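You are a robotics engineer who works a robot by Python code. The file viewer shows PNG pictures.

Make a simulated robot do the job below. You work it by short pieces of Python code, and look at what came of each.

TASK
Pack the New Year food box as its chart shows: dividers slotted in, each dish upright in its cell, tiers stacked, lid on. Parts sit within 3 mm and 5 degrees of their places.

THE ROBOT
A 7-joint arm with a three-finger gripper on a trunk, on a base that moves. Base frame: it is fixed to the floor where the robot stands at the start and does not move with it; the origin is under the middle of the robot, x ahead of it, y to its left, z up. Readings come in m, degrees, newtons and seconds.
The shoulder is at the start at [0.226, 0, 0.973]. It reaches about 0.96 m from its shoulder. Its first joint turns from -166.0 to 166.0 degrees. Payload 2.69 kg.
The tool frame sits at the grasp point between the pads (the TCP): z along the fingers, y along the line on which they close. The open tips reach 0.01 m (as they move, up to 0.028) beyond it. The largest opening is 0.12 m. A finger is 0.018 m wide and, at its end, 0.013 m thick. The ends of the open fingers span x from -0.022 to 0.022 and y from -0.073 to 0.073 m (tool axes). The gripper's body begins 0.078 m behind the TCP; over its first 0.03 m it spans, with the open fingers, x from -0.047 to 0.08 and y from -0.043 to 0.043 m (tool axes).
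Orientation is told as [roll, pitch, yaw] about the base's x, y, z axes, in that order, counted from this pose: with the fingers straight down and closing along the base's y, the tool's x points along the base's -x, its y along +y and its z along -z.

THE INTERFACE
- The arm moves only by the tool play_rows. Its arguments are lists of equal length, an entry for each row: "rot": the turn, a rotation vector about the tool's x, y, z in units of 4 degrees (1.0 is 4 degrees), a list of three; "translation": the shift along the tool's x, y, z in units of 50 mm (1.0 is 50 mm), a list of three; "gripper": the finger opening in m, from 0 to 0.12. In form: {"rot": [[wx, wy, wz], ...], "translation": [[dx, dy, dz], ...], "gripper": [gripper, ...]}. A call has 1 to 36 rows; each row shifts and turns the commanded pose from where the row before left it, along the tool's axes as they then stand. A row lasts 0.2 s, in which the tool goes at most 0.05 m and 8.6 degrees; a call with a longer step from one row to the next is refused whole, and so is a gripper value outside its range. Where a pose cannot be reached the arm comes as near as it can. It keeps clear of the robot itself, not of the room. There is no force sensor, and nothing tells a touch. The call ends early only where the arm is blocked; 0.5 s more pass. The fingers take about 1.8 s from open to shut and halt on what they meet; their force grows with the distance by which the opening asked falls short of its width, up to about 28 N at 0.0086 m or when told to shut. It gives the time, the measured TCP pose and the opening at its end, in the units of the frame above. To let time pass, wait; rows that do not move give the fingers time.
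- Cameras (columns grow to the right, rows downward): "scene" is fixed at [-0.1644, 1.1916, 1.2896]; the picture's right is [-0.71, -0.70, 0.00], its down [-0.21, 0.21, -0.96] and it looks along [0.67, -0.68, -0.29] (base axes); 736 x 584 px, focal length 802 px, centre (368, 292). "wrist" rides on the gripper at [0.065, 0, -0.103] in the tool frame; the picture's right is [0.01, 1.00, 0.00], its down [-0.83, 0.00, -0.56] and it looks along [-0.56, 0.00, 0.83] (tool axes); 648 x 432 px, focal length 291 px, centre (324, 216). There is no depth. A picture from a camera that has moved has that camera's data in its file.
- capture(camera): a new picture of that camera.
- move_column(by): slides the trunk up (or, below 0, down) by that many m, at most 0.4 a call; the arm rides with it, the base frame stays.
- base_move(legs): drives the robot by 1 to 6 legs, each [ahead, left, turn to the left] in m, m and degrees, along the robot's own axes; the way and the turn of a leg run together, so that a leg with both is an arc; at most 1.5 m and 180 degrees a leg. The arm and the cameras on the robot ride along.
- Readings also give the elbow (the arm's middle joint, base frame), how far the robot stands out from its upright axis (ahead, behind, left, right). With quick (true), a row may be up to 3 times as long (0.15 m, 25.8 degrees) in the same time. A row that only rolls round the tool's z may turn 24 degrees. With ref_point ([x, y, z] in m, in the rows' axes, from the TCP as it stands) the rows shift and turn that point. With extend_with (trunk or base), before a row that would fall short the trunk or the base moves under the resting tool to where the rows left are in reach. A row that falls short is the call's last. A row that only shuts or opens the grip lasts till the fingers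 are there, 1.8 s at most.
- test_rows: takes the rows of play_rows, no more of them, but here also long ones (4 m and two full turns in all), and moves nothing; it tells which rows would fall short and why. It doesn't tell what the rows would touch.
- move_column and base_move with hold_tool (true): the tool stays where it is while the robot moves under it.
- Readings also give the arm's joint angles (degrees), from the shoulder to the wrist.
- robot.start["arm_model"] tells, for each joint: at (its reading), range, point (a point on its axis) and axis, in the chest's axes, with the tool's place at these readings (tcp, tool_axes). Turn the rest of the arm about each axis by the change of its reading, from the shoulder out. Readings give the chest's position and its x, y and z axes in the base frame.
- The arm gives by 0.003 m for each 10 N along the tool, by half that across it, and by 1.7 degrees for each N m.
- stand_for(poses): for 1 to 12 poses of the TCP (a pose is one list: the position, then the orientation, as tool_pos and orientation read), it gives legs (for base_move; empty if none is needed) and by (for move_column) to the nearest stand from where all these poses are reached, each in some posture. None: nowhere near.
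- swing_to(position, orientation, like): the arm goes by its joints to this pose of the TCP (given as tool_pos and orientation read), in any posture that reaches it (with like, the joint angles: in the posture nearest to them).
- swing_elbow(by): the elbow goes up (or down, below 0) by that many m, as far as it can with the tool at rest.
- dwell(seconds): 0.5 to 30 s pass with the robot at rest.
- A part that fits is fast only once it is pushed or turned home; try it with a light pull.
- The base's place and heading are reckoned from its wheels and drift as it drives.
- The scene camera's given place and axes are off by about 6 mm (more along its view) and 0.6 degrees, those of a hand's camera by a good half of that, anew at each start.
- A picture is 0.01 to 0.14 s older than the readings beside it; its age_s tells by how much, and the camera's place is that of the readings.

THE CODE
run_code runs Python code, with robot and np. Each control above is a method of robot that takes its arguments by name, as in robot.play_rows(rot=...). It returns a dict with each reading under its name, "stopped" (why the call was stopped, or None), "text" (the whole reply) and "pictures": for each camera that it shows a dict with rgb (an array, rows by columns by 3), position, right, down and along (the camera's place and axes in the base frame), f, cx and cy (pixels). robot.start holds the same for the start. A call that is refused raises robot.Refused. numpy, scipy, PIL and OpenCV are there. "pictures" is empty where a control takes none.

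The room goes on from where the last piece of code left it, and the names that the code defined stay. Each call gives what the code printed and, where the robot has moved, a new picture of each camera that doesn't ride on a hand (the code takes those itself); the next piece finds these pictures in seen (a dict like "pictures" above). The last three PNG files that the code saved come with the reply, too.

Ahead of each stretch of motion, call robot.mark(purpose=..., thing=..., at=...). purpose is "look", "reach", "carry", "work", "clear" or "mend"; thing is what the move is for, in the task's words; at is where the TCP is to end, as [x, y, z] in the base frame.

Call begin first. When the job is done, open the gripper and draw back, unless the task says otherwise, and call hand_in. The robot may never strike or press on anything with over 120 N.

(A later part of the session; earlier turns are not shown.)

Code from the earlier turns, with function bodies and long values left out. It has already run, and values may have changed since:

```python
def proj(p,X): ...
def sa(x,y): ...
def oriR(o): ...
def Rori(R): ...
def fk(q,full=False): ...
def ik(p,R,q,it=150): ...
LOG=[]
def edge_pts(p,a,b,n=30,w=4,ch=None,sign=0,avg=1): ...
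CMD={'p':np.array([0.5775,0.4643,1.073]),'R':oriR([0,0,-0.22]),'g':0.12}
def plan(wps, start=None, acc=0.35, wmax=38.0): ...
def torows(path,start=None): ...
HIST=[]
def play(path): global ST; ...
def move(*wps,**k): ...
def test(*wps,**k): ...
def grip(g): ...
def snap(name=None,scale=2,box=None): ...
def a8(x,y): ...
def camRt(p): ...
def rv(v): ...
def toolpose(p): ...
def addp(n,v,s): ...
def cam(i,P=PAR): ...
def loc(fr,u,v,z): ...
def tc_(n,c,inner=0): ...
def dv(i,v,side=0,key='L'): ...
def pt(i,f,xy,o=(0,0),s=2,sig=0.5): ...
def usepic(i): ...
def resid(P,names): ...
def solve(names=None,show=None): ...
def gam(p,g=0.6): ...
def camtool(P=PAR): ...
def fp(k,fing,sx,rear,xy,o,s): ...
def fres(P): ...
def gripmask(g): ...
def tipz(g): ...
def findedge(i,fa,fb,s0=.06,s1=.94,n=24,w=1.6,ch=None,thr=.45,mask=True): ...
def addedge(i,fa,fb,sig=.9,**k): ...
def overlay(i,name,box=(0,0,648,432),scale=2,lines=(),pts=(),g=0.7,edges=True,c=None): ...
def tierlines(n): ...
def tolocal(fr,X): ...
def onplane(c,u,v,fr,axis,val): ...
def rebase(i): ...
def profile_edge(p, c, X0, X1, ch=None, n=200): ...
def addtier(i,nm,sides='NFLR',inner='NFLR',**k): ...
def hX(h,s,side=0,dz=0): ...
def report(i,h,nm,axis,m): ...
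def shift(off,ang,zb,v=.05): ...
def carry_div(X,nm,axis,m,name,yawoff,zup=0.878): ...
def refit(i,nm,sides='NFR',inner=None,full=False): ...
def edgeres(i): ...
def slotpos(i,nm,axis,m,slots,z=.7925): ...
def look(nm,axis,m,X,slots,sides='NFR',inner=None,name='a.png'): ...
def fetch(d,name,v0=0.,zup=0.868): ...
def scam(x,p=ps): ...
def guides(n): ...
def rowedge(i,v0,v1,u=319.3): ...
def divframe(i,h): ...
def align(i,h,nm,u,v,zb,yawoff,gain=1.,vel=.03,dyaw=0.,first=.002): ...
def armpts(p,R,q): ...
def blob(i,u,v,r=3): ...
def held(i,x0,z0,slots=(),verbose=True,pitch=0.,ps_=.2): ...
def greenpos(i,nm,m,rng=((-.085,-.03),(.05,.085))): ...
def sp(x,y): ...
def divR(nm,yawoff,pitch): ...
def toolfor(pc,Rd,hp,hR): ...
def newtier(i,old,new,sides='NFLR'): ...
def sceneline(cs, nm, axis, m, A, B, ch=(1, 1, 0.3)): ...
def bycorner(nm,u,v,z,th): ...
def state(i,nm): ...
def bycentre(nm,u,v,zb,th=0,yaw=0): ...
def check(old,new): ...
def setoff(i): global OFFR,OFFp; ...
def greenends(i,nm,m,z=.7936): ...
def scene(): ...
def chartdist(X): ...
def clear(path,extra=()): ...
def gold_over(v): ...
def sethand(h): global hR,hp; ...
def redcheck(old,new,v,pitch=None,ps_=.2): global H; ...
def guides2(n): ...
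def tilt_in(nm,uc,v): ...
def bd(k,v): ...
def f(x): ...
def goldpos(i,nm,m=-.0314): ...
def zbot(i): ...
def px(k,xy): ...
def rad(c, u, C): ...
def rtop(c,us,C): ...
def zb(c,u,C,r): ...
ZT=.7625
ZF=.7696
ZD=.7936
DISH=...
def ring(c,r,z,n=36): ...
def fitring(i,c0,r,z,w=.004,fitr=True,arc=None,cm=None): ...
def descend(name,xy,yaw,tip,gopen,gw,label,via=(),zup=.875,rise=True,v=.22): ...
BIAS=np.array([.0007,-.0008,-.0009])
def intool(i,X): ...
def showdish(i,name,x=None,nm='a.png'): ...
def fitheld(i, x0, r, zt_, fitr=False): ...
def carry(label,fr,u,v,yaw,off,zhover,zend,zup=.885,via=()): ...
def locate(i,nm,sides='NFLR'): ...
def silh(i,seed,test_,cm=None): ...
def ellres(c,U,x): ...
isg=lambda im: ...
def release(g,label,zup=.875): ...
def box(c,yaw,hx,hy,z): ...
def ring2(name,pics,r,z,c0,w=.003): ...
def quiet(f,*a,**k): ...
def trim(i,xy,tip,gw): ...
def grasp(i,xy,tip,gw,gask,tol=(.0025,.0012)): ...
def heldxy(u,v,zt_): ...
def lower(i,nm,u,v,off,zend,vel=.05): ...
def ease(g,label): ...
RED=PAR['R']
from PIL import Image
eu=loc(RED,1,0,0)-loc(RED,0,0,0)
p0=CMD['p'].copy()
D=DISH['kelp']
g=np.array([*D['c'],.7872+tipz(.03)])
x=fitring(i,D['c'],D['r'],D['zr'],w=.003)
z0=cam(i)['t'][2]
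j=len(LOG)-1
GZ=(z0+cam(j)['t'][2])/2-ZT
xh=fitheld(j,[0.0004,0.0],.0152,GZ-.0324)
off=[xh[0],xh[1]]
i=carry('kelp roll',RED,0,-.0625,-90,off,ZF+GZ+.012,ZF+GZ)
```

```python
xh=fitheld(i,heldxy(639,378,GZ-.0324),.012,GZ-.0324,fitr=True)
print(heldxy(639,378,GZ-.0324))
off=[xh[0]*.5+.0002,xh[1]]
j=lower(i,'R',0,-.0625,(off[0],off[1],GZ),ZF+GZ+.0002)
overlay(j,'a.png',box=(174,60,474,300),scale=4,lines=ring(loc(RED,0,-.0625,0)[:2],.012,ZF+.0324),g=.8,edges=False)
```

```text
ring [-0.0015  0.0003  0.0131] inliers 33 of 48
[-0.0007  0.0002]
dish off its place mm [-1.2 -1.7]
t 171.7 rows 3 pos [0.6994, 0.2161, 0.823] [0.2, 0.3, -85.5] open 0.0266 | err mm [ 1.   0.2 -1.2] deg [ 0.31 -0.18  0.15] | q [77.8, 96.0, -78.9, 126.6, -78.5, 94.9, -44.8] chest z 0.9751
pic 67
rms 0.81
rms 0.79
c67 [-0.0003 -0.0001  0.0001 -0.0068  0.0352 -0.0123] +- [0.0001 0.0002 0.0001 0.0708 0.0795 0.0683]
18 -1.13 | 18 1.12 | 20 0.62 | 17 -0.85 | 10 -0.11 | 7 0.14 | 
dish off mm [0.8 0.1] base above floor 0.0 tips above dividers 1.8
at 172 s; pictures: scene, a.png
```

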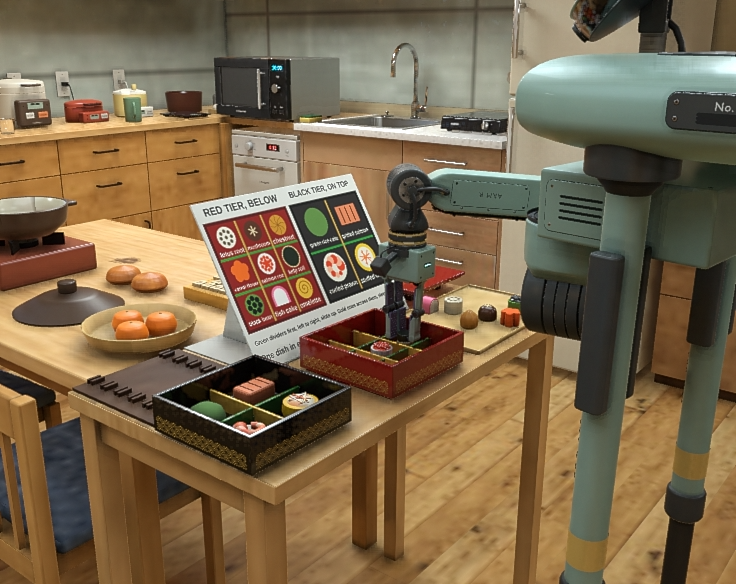

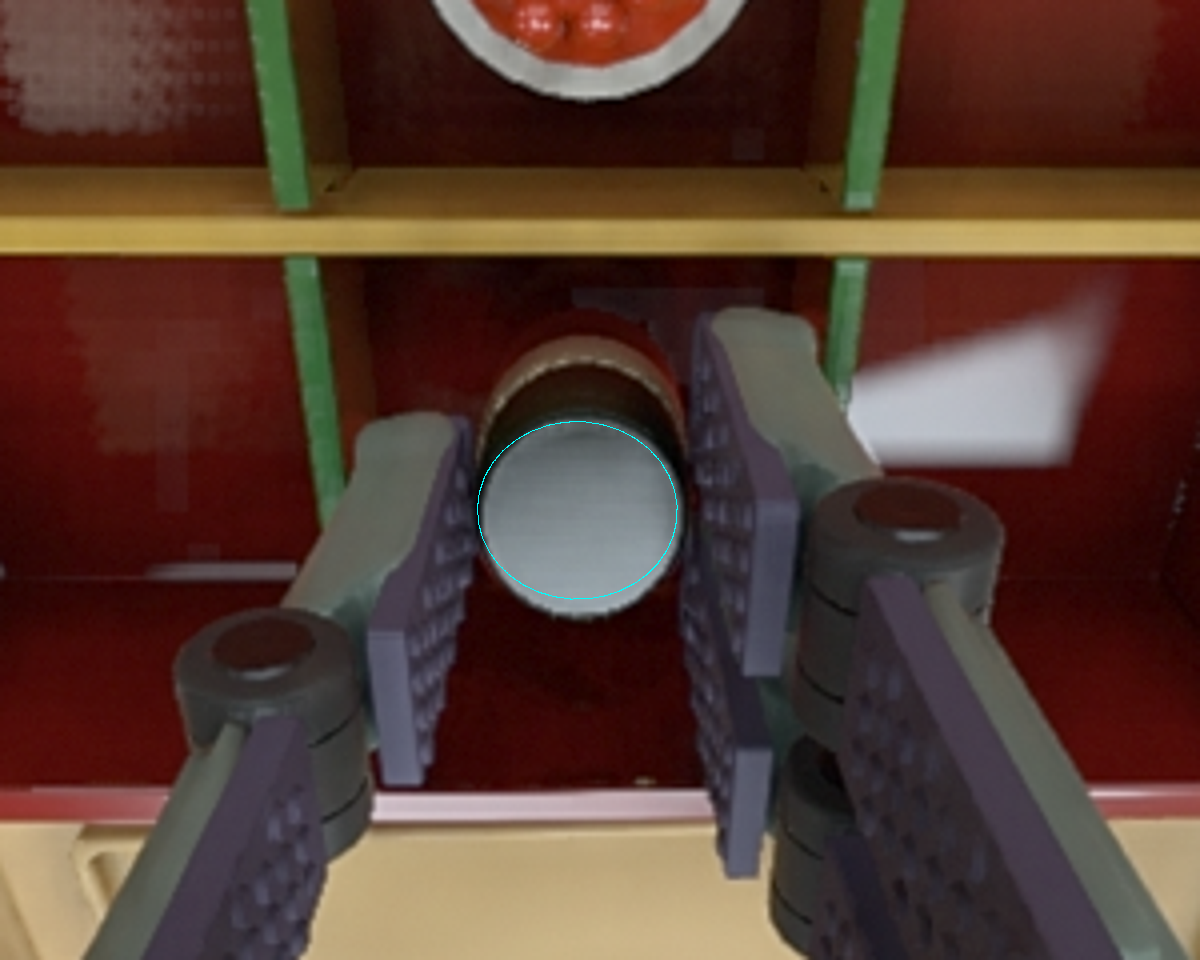

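```python
k=ease(.033,'kelp roll');DISH['kelp']['done']=1
def crop(c,X,half,scale,lines=()):
    u=proj(c,np.array(X));b=(int(u[0]-half),int(u[1]-half),int(u[0]-half)+2*half,int(u[1]-half)+2*half)
    overlay(0,'t.png',box=b,scale=scale,lines=lines,g=.8,edges=False,c=c);return Image.open('t.png').copy().resize((400,400))
def elev(c,X): d=c['position']-np.array(X);return np.degrees(np.arcsin(d[2]/np.linalg.norm(d))),np.linalg.norm(d)
for nm in('chestnut','mushroom'):
    X=[*DISH[nm]['c'],.778];L=[]
    for n in range(28,len(LOG)):
        c=cam(n);u=proj(c,np.array(X))
        if (np.array(X)-c['position'])@c['along']>0 and 10<u[0]<640 and 10<u[1]<370: L.append((n,*np.round(elev(c,X),2),u.round(0)))
    print(nm,L)
overlay(k,'a.png',box=(174,60,474,400),scale=3,lines=ring(loc(RED,0,-.0625,0)[:2],.012,ZF+.0324),g=.8,edges=False)
```

```text
t 172.3 rows 1 pos [0.6998, 0.2158, 0.8231] [0.2, 0.3, -85.6] open 0.0337 | err mm [ 1.4 -0.1 -1.1] deg [ 0.31 -0.18  0.05] | q [77.8, 96.0, -78.9, 126.5, -78.5, 94.9, -44.8] chest z 0.9751
pic 68
chestnut [(39, np.float64(51.18), np.float64(0.33), array([245., 231.])), (40, np.float64(60.01), np.float64(0.26), array([335., 198.])), (41, np.float64(50.77), np.float64(0.51), array([248., 234.])), (42, np.float64(44.9), np.float64(0.18), array([332., 276.])), (45, np.float64(42.03), np.float64(0.18), array([172., 257.])), (52, np.float64(32.68), np.float64(0.32), array([103., 294.])), (53, np.float64(25.49), np.float64(0.3), array([ 71., 345.])), (56, np.float64(32.96), np.float64(0.25), array([167., 318.])), (57, np.float64(32.15), np.float64(0.25), array([161., 321.])), (64, np.float64(82.39), np.float64(0.14), array([311.,  74.])), (65, np.float64(82.4), np.float64(0.14), array([312.,  74.])), (66, np.float64(32.54), np.float64(0.3),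 array([313., 347.])), (67, np.float64(30.35), np.float64(0.29), array([310., 361.])), (68, np.float64(30.37), np.float64(0.29), array([309., 361.]))]
mushroom [(39, np.float64(43.88), np.float64(0.37), array([214., 263.])), (40, np.float64(49.49), np.float64(0.29), array([330., 252.])), (41, np.float64(48.18), np.float64(0.53), array([212., 235.])), (42, np.float64(33.87), np.float64(0.23), array([325., 338.])), (45, np.float64(32.73), np.float64(0.23), array([192., 326.])), (52, np.float64(36.99), np.float64(0.29), array([174., 293.])), (53, np.float64(29.28), np.float64(0.26), array([155., 342.])), (56, np.float64(36.12), np.float64(0.23), array([253., 319.])), (57, np.float64(35.41), np.float64(0.23), array([248., 323.])), (64, np.float64(66.62), np.float64(0.15), array([452.,  80.])), (65, np.float64(66.55), np.float64(0.15), array([452.,  80.]))]
at 172 s; pictures: scene, a.png
```

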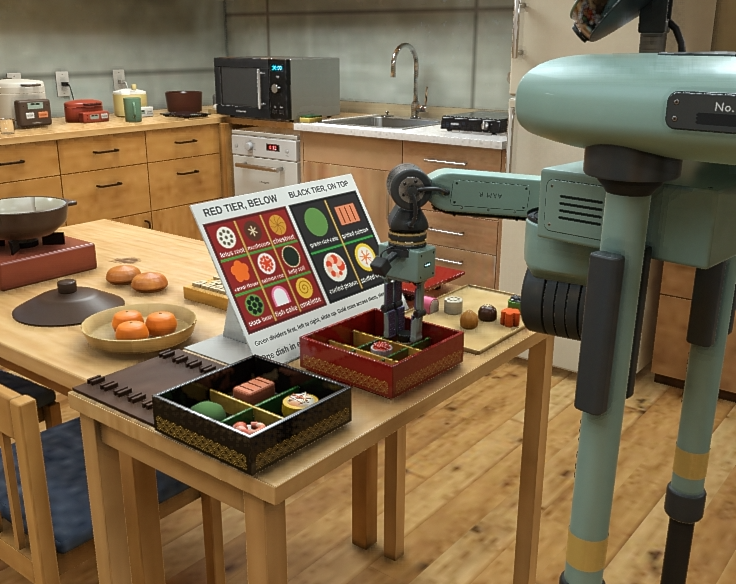

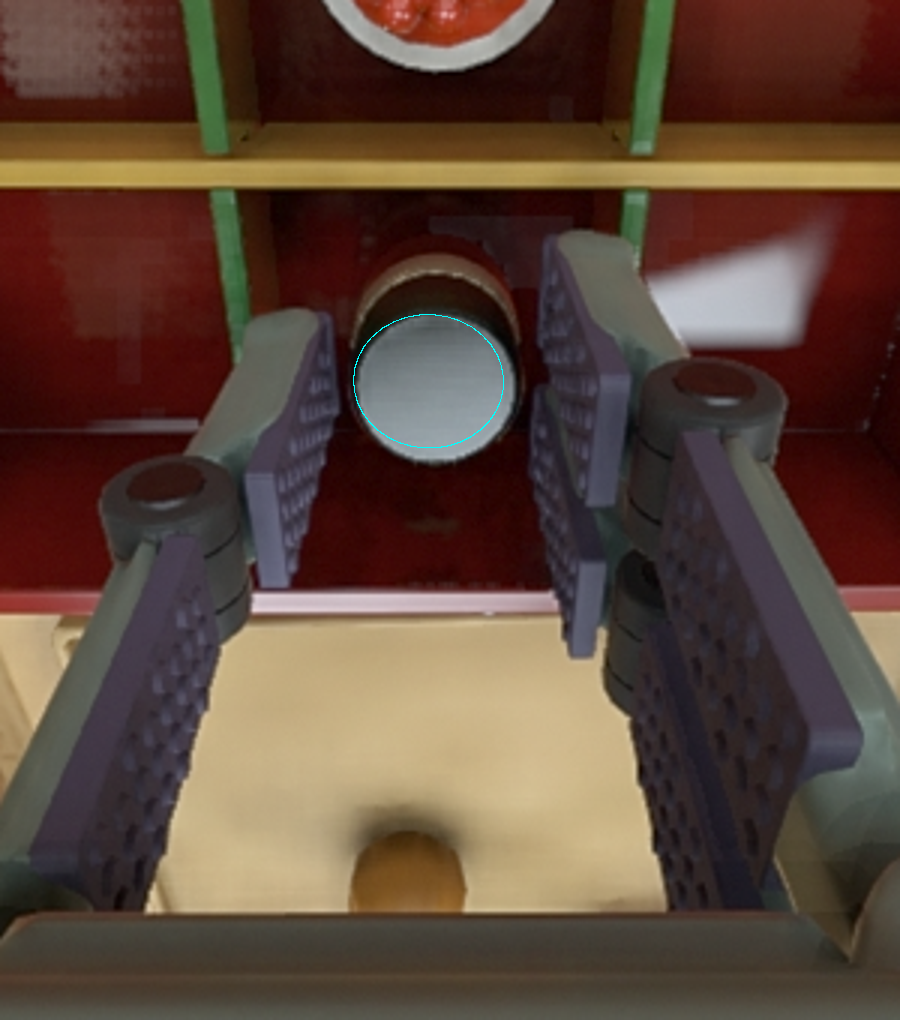

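```python
def prof(nm,c,pr):
    C=np.array([*DISH[nm]['c'],0]);d=c['position']-C;d[2]=0;d/=np.linalg.norm(d);s=np.array([-d[1],d[0],0])
    return sum([ring(DISH[nm]['c'],r,ZT+z) for z,r in pr],[])
PC=[(.016,.0178),(.022,.016),(.028,.011)];PM=[(.013,.0186),(.020,.0168),(.025,.012)]
W=Image.new('RGB',(1600,1600));sc=scene()
for r,(nm,pr,ns) in enumerate((('chestnut',PC,(42,45,57,-1)),('mushroom',PM,(42,45,57,-1)))):
    for q,n in enumerate(ns):
        c=sc if n<0 else cam(n);h=20 if n<0 else 44
        W.paste(crop(c,[*DISH[nm]['c'],.779],h,10),(q*400,r*800));W.paste(crop(c,[*DISH[nm]['c'],.779],h,10,prof(nm,c,pr)),(q*400,r*800+400))
W.save('a.png');import os;os.remove('t.png')
```

```text
at 172 s; pictures: a.png
```

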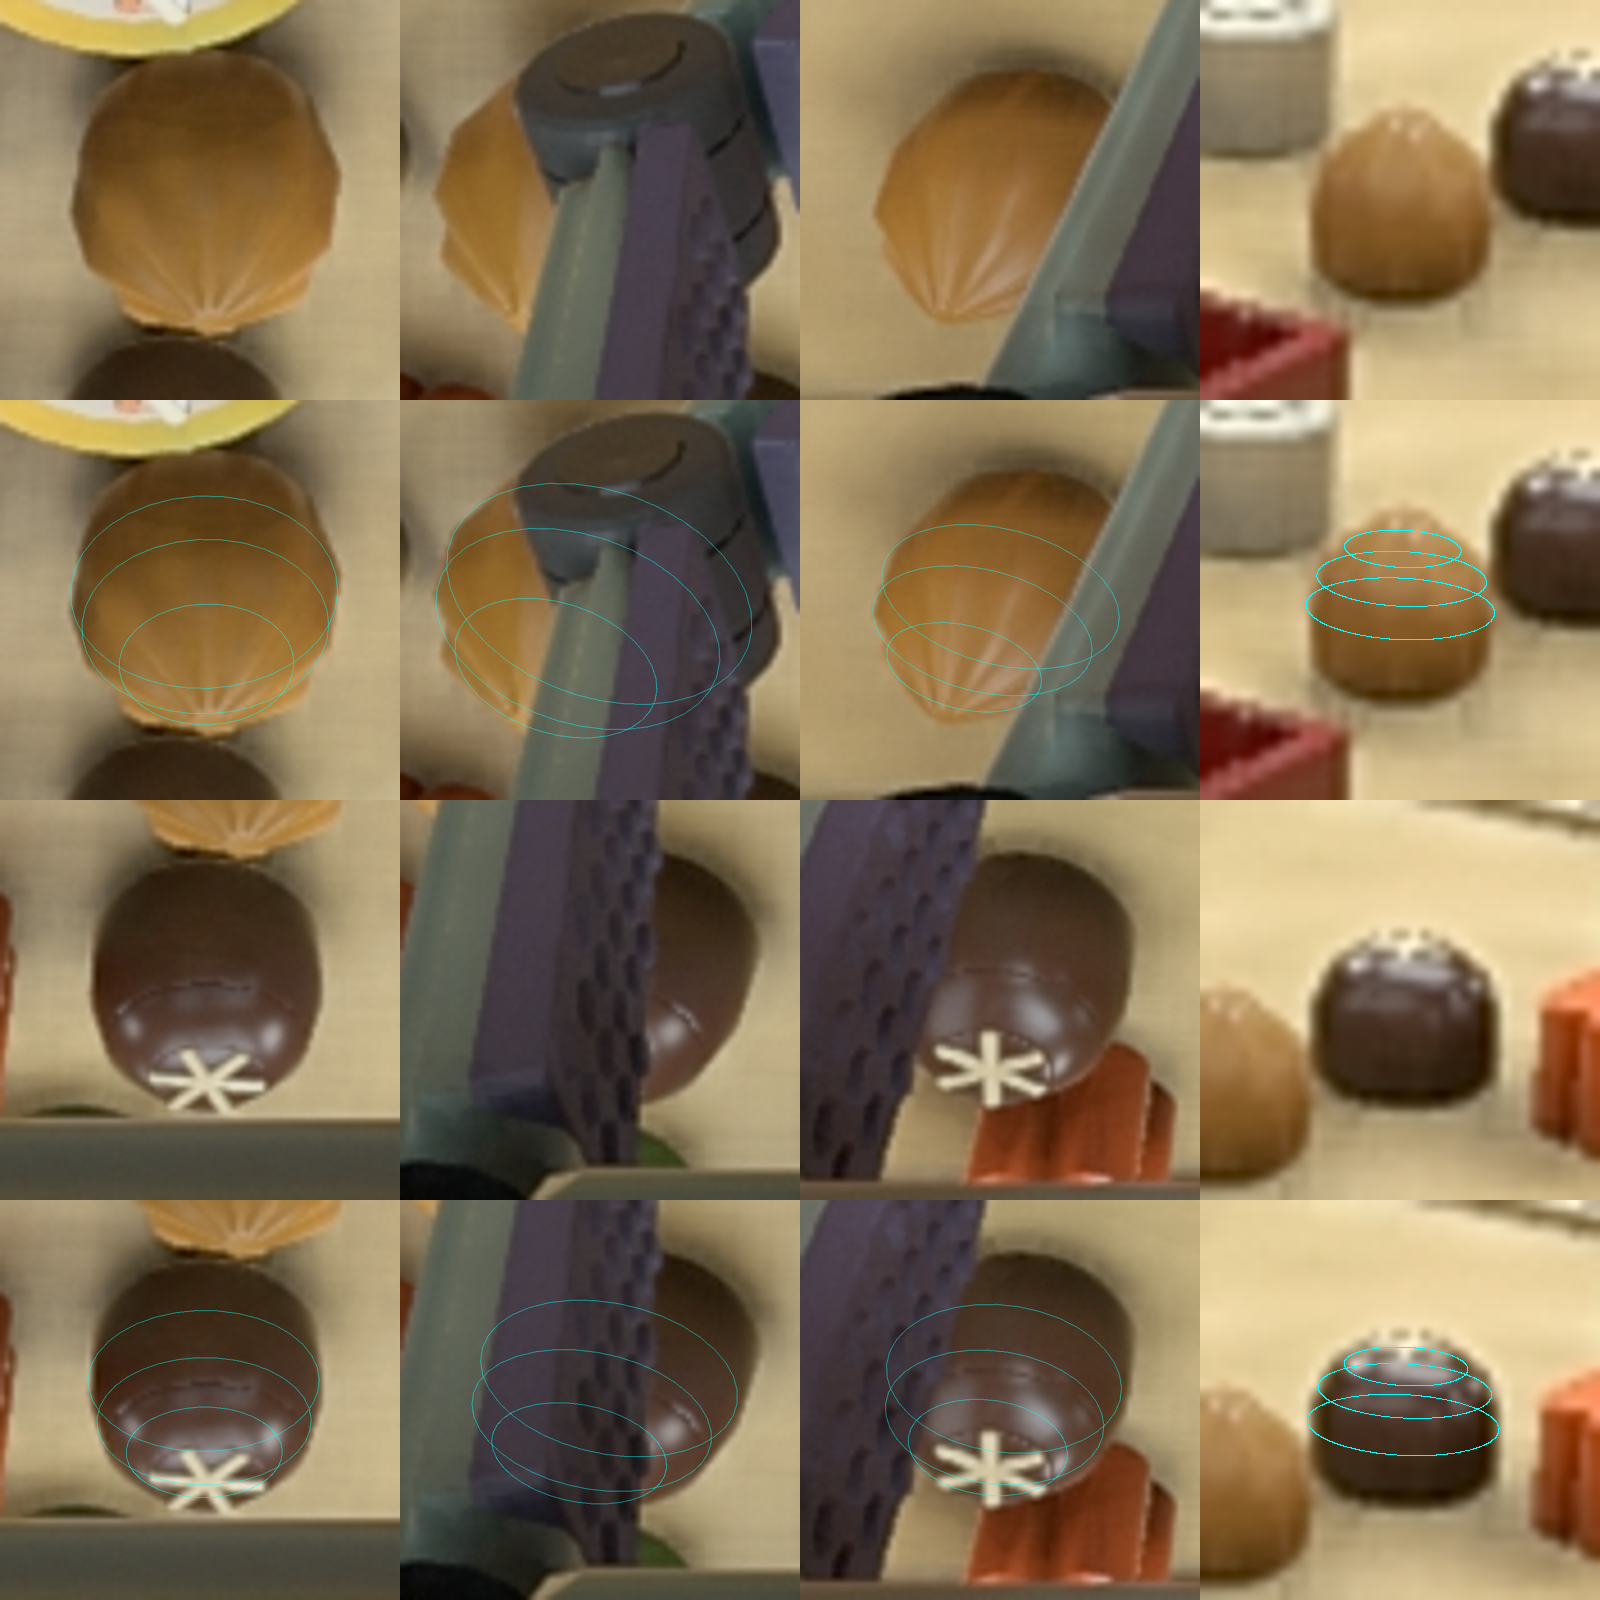

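```python
D=DISH['chestnut']
p0=CMD['p'].copy()
i=descend('chestnut',D['c'],-85.7,ZT+.0195,.048,.034,'chestnut',via=[dict(p=p0+[0,-.04,.875-p0[2]],g=.033,v=.2)])
U=silh(i,proj(cam(i),np.array([*D['c'],.785])),lambda im:(im[...,0]-im[...,2]>75)&(im[...,2]<.42*im[...,0]))
showdish(i,'chestnut')
```

```text
t 175.1 rows 12 pos [0.7034, 0.0298, 0.8106] [0.0, -0.1, -85.6] open 0.0476 | err mm [ 0.3  1.2 -0.3] deg [-0.1  -0.01  0.1 ] | q [92.1, 95.9, -83.3, 110.2, -82.3, 94.3, -76.0] chest z 0.9733
pic 69
chestnut in tool mm [-1.3  0.7 47.9] tip above tray 19.9
at 175 s; pictures: scene, a.png
```

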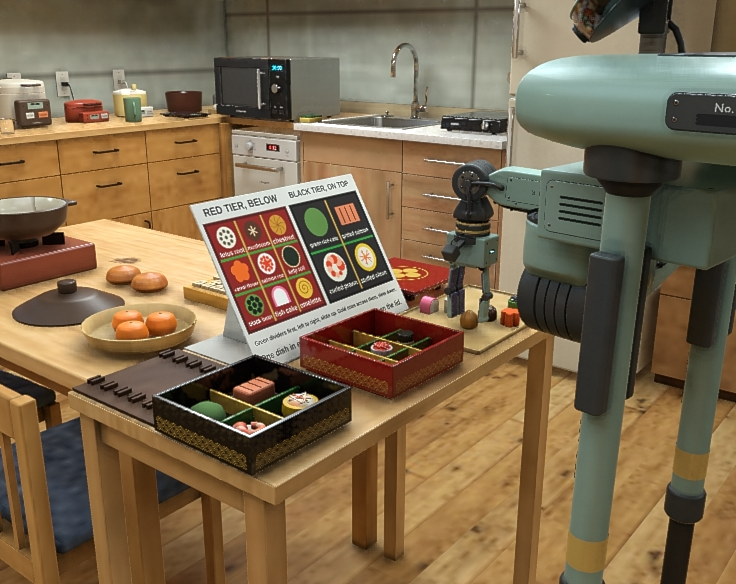

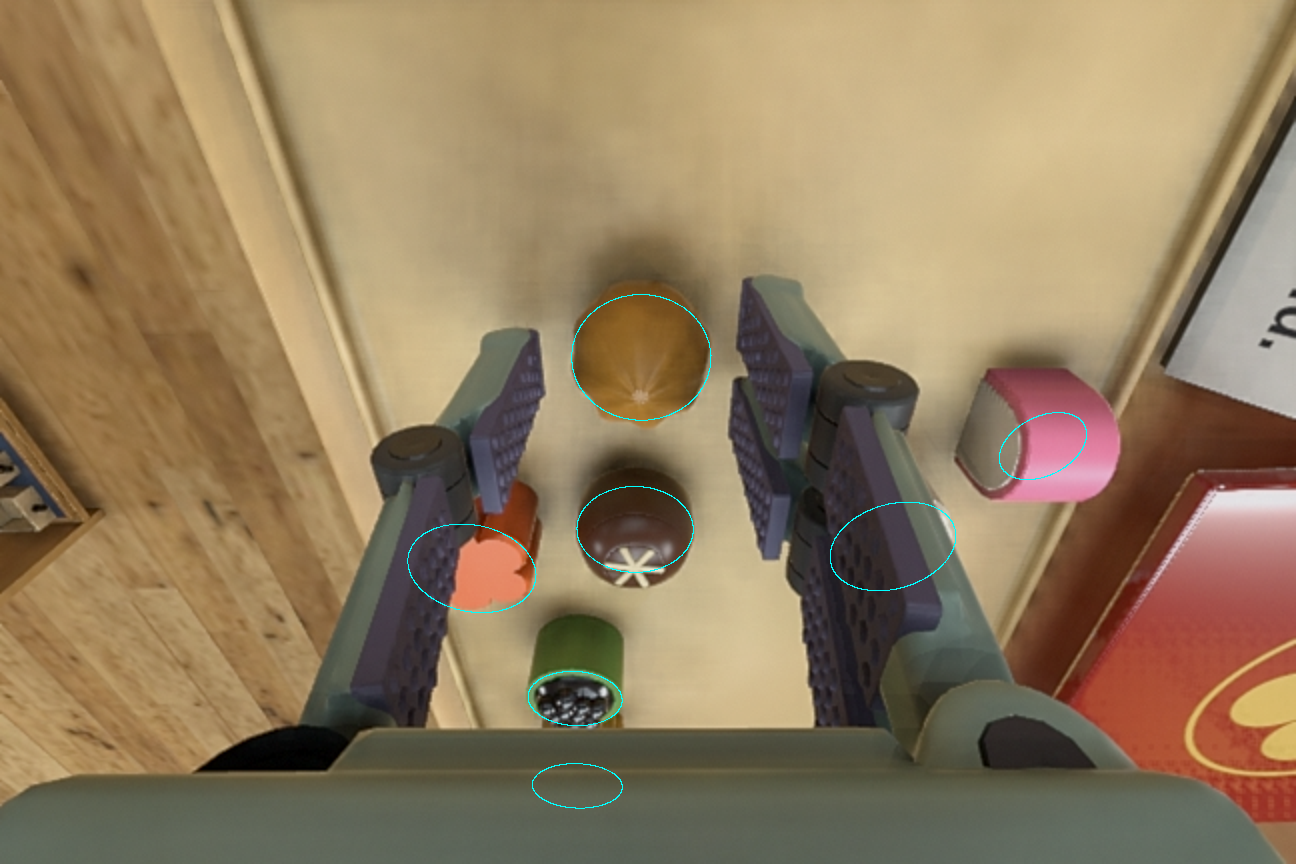

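```python
z0=cam(i)['t'][2]
grip(.030);snap();j=len(LOG)-1;usepic(j);GZ=(z0+cam(j)['t'][2])/2-ZT;print('GZ',GZ,cam(j)['t'][2]-z0)
def pair(ids,box=(250,110,400,250),scale=5,lines=None,name='a.png'):
    w,h=(box[2]-box[0])*scale,(box[3]-box[1])*scale;W=Image.new('RGB',(w*len(ids),h))
    for k,n in enumerate(ids):
        overlay(n,name,box=box,scale=scale,lines=(lines[k] if lines else ()),g=.75,edges=False);W.paste(Image.open(name).copy(),(k*w,0))
    W.save(name)
pair([i,j])
```

```text
t 175.9 rows 1 pos [0.7037, 0.0302, 0.8106] [0.0, -0.1, -85.6] open 0.0305 | err mm [ 0.6  1.6 -0.3] deg [-0.1  -0.01  0.1 ] | q [92.1, 95.9, -83.3, 110.2, -82.3, 94.3, -75.9] chest z 0.9733
pic 70
GZ 0.04787838054197646 1.798385559470539e-06
at 176 s; pictures: scene, a.png
```

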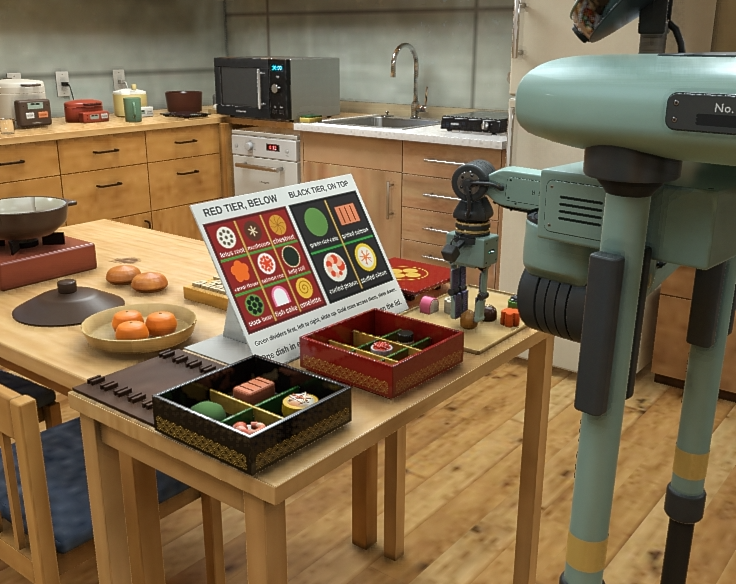

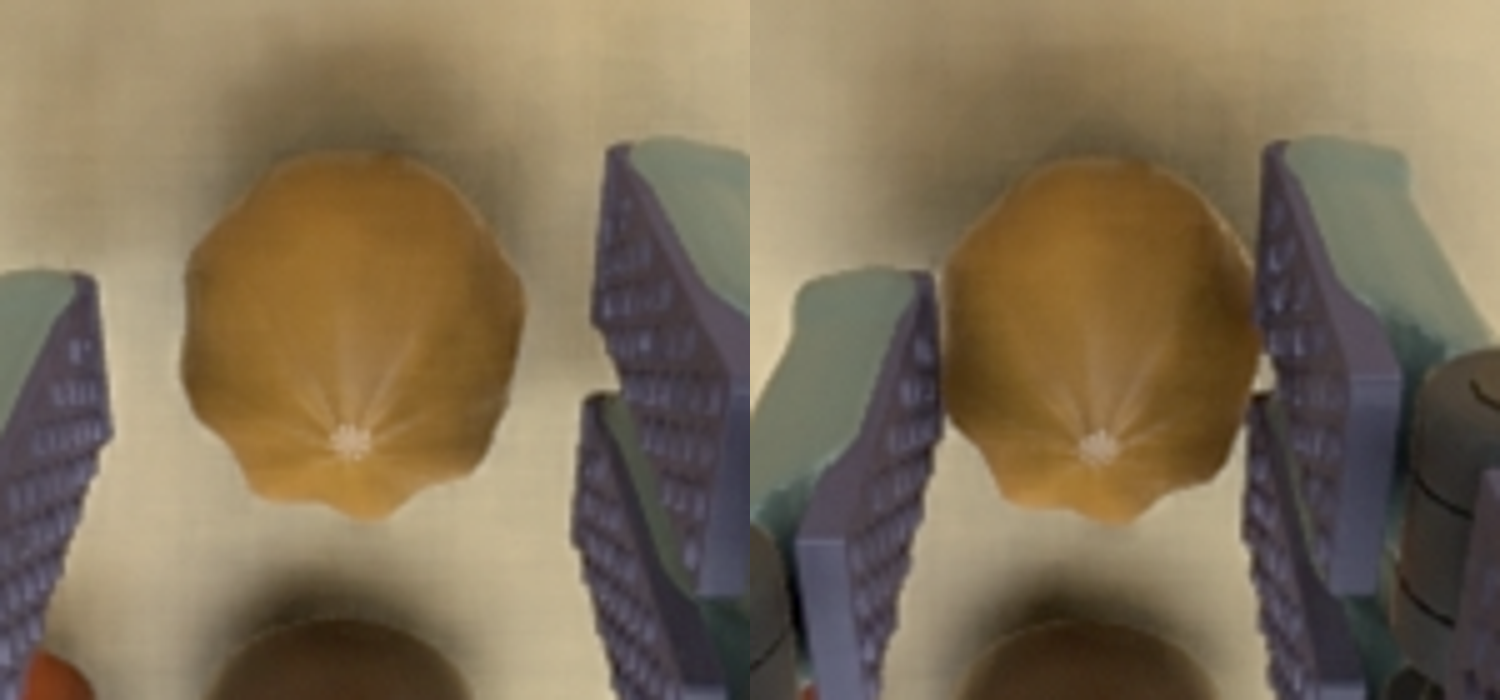

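```python
grip(.0262);snap();j2=len(LOG)-1;usepic(j2);print(cam(j2)['t'][2]-z0)
pair([j,j2])
```

```text
t 176.5 rows 1 pos [0.7036, 0.0301, 0.8105] [0.0, -0.1, -85.6] open 0.0284 | err mm [ 0.5  1.5 -0.4] deg [-0.1  -0.01  0.1 ] | q [92.1, 95.9, -83.3, 110.2, -82.3, 94.2, -75.9] chest z 0.9733
pic 71
-9.929979096856556e-05
at 177 s; pictures: scene, a.png
```

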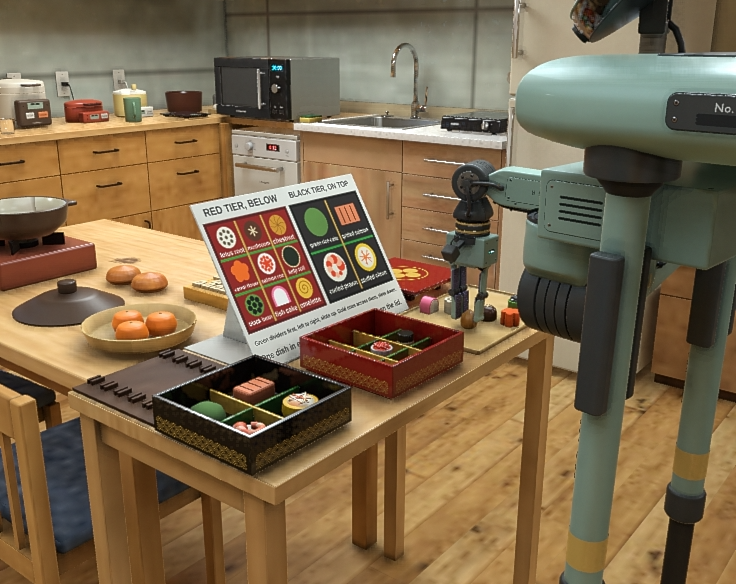

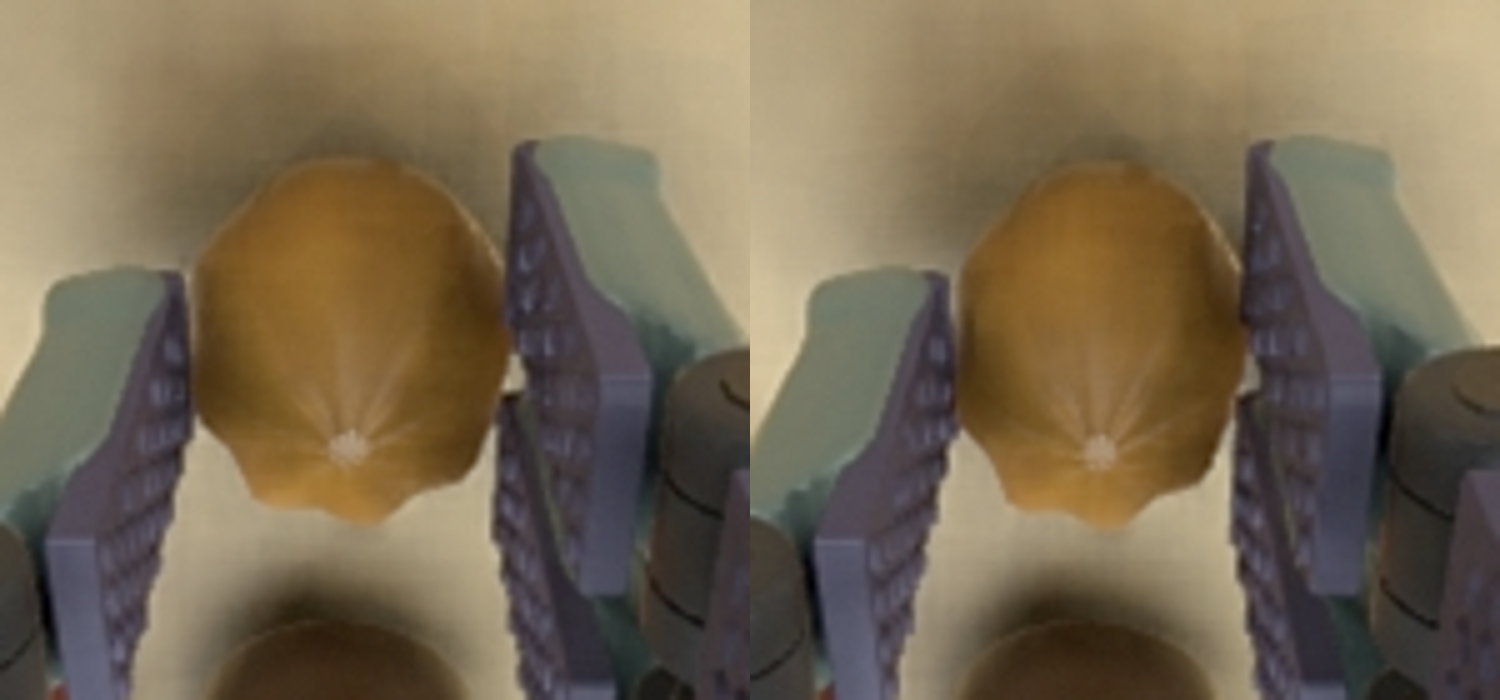

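```python
tipxy=heldxy(2*(250+(1100-750)/5),2*(110+452/5),GZ-.035);print(tipxy)
off=[tipxy[0],tipxy[1]]
i=carry('chestnut',RED,.0625-.0017,-.0625,-90,off,ZD+.028+.012,ZD+.029)
locate(i,'R')
overlay(i,'a.png',lines=tierlines('R')+ring(loc(RED,.0625,-.0625,0)[:2],.0178,cam(i)['t'][2]-GZ+.0165)+ring(loc(RED,0,0,0)[:2],.018,ZF+.0252)+ring(loc(RED,0,-.0625,0)[:2],.015,ZF+.0324),g=.8,edges=False)
pair([j2,i],name='b.png')
```

```text
[-0.0021  0.0005]
t 179.6 rows 13 pos [0.7584, 0.2232, 0.8349] [0.2, -0.1, -85.5] open 0.0278 | err mm [0.8 0.2 0.4] deg [-0.08 -0.21  0.15] | q [70.1, 102.4, -82.8, 115.4, -75.9, 90.9, -48.4] chest z 0.9733
pic 72
rms 0.42
rms 0.41
c72 [-0.0006 -0.0002  0.0001 -0.0049 -0.0181 -0.0243] +- [0.0002 0.0003 0.0003 0.0792 0.0757 0.0723]
13 0.34 | 10 -0.62 | 20 -0.21 | 10 0.33 |
at 180 s; pictures: scene, a.png, b.png
```

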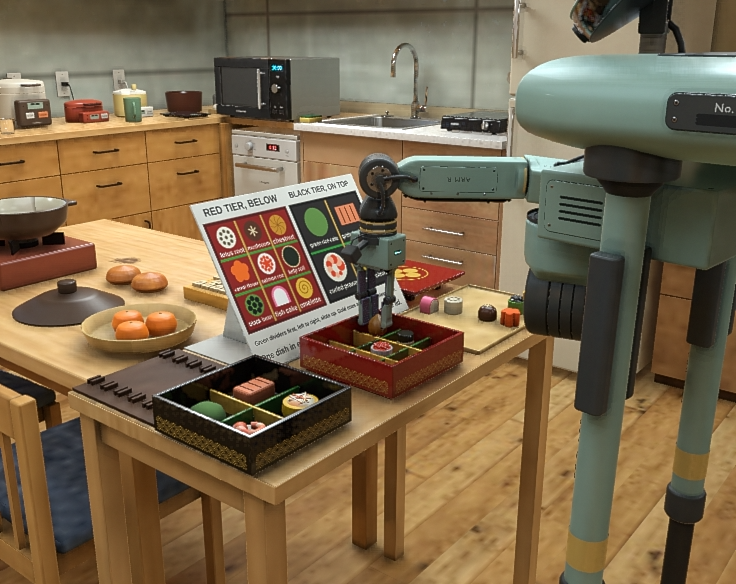

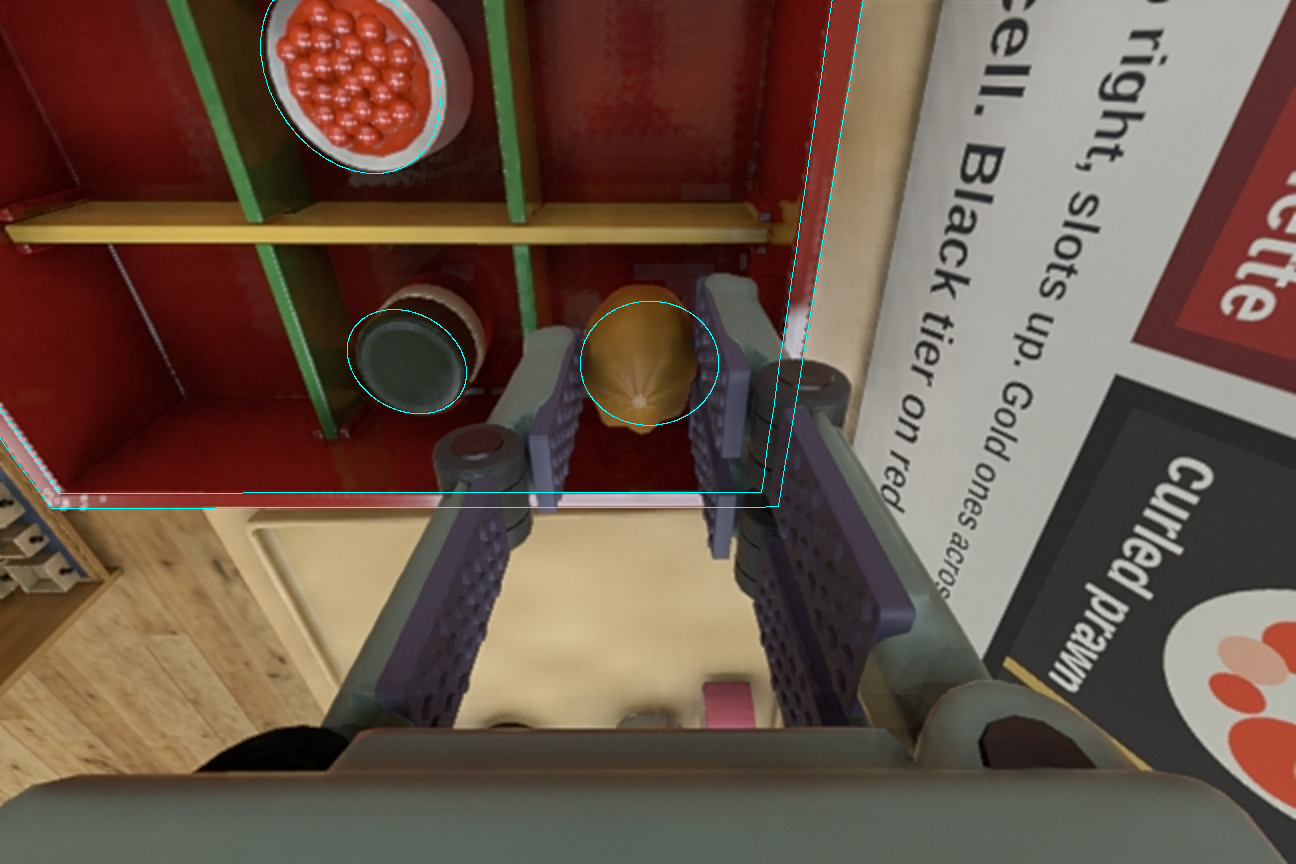

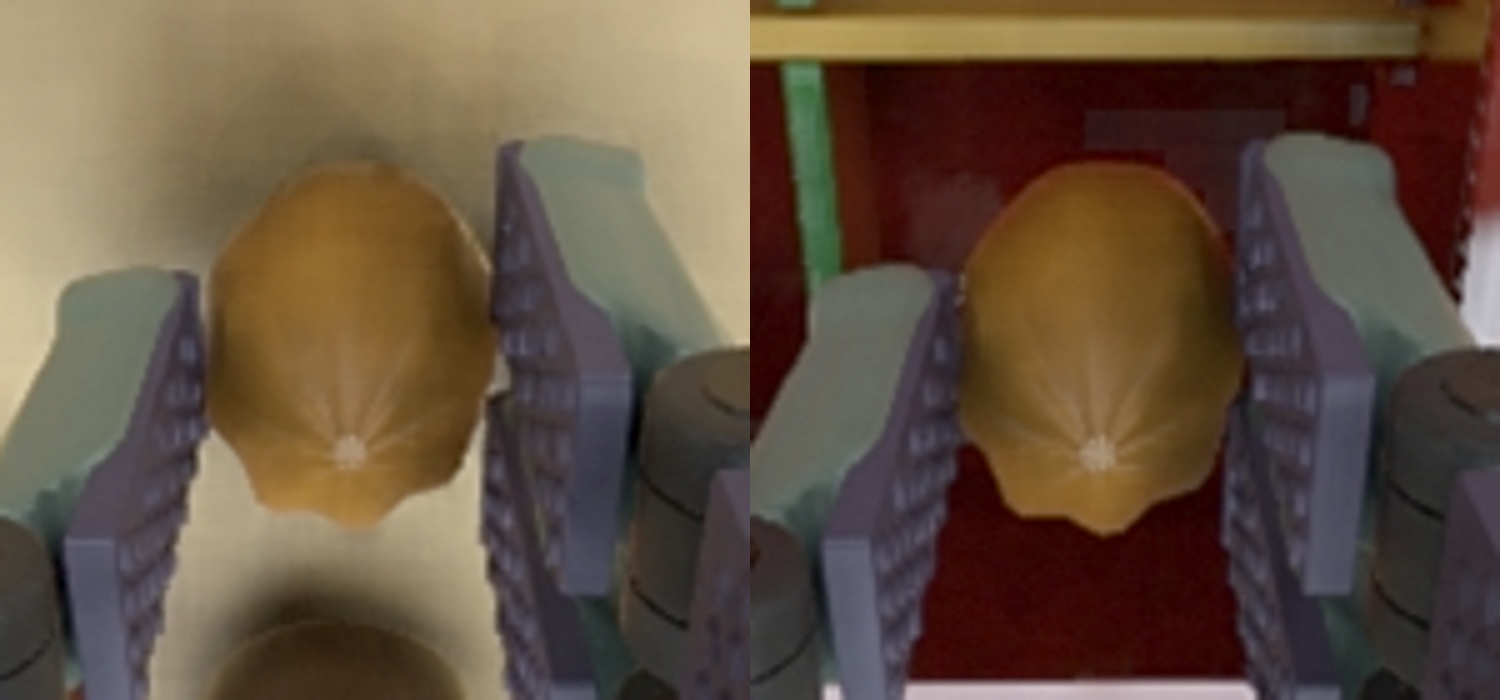

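```python
off=[-.0021,0.0]
j=lower(i,'R',.0623,-.0625,(off[0],off[1],GZ),ZF+GZ+.0006,vel=.04)
c=cam(j)
def tipbox(c,g):
    out=[]
    for y0,y1,xs in((-g/2-.013,-g/2,[(-.009,.009)]),(g/2,g/2+.013,[(-.022,-.004),(.004,.022)])):
        for x0,x1 in xs:
            P=[c['t']+c['R']@[x,y,tipz(g)] for x,y in((x0,y0),(x1,y0),(x1,y1),(x0,y1))];out+=[(P[k],P[(k+1)%4]) for k in range(4)]
    return out
print('TCP local',tolocal(RED,c['t'])*1000)
overlay(j,'a.png',box=(174,60,474,300),scale=4,lines=tipbox(c,LOG[j]['open'])+tierlines('R'),g=.7,edges=False)
```

```text
dish off its place mm [-2.6  0.9]
t 180.8 rows 4 pos [0.7602, 0.223, 0.8177] [0.2, -0.1, -85.5] open 0.0278 | err mm [ 0.4  0.6 -0. ] deg [-0.08 -0.21  0.15] | q [69.9, 101.2, -84.8, 115.6, -77.8, 89.7, -48.5] chest z 0.9733
pic 73
rms 0.52
rms 0.53
c73 [-0.0004 -0.0004  0.0003 -0.0008  0.0283  0.0331] +- [0.0002 0.0003 0.0003 0.0795 0.0739 0.0728]
10 0.5 | 8 -0.83 | 21 0.2 | 19 -0.32 | 
dish off mm [-0.2 -0.3] base above floor 0.8 tips above dividers -3.2
TCP local [ 61.9149 -60.6216 818.2904]
at 181 s; pictures: scene, a.png
```

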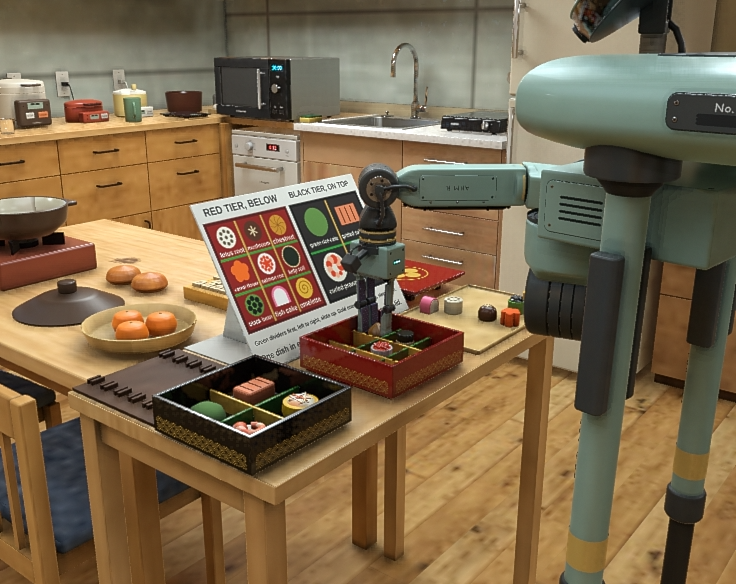

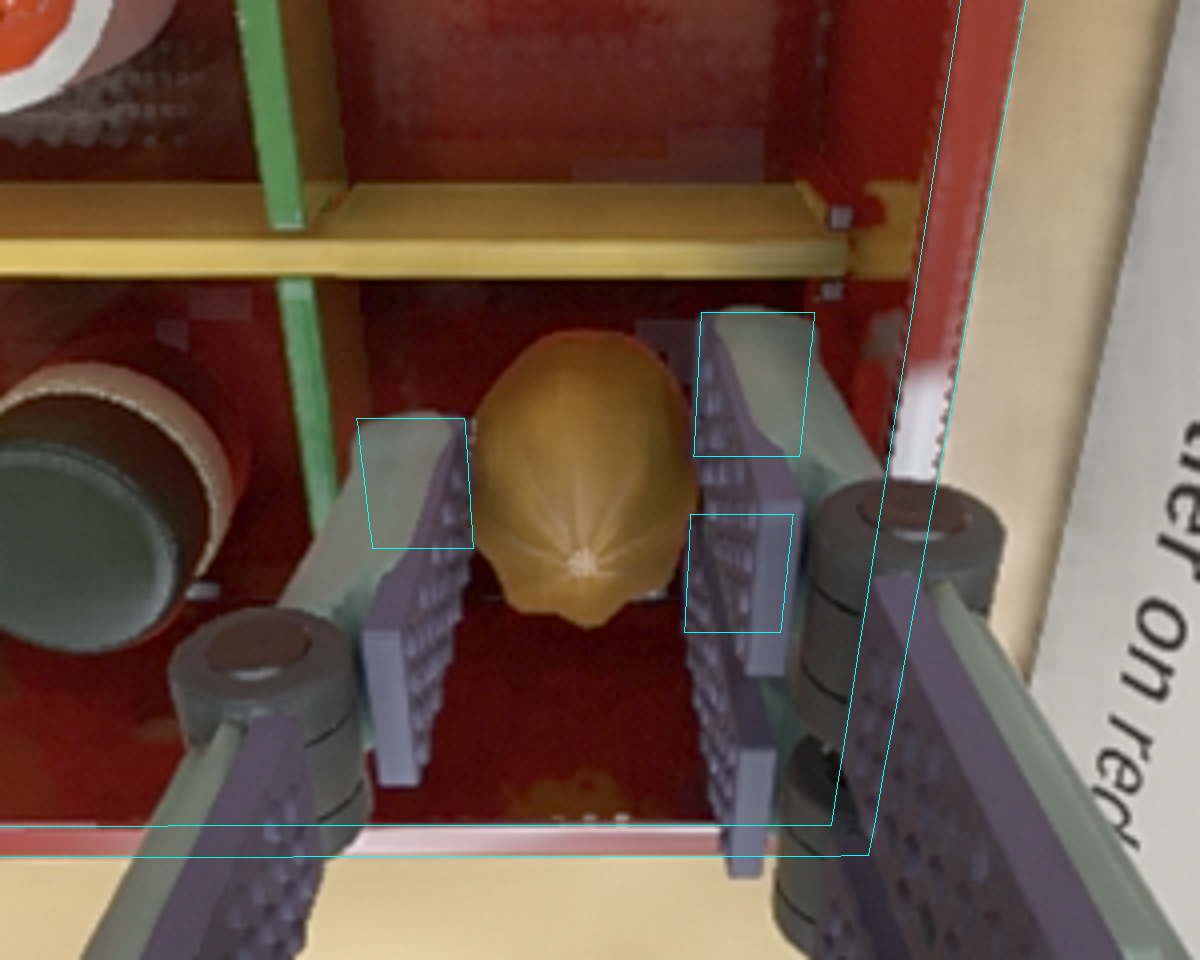

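```python
p0=CMD['p'].copy();R0=CMD['R']
robot.mark(purpose='clear',thing='chestnut',at=[p0[0],p0[1],p0[2]+.02])
play([(p0,R0,.032),(p0+[0,0,.003],R0,.032),(p0+[0,0,.009],R0,.032),(p0+[0,0,.016],R0,.032),(p0+[0,0,.02],R0,.032)])
snap();k=len(LOG)-1;usepic(k);locate(k,'R')
overlay(k,'a.png',box=(124,20,474,300),scale=4,lines=ring(loc(RED,.0625,-.0625,0)[:2],.0178,ZF+.0165),pts=[loc(RED,.0625,-.0625,0)*[1,1,0]+[0,0,ZF+.035]],g=.7,edges=False)
```

```text
t 182.5 rows 5 pos [0.7609, 0.2219, 0.8371] [0.2, -0.1, -85.5] open 0.032 | err mm [ 1.1 -0.5 -0.6] deg [  0.09  -0.23 -85.5 ] | q [70.0, 102.5, -82.8, 114.8, -75.9, 91.0, -48.9] chest z 0.9733
pic 74
rms 1.06
rms 0.22
c74 [-0.0001 -0.      0.0002  0.0051  0.0172  0.0044] +- [0.0004 0.0004 0.0003 0.0789 0.0758 0.0794]
4 -0.13 | 4 -0.06 |
at 183 s; pictures: scene, a.png
```

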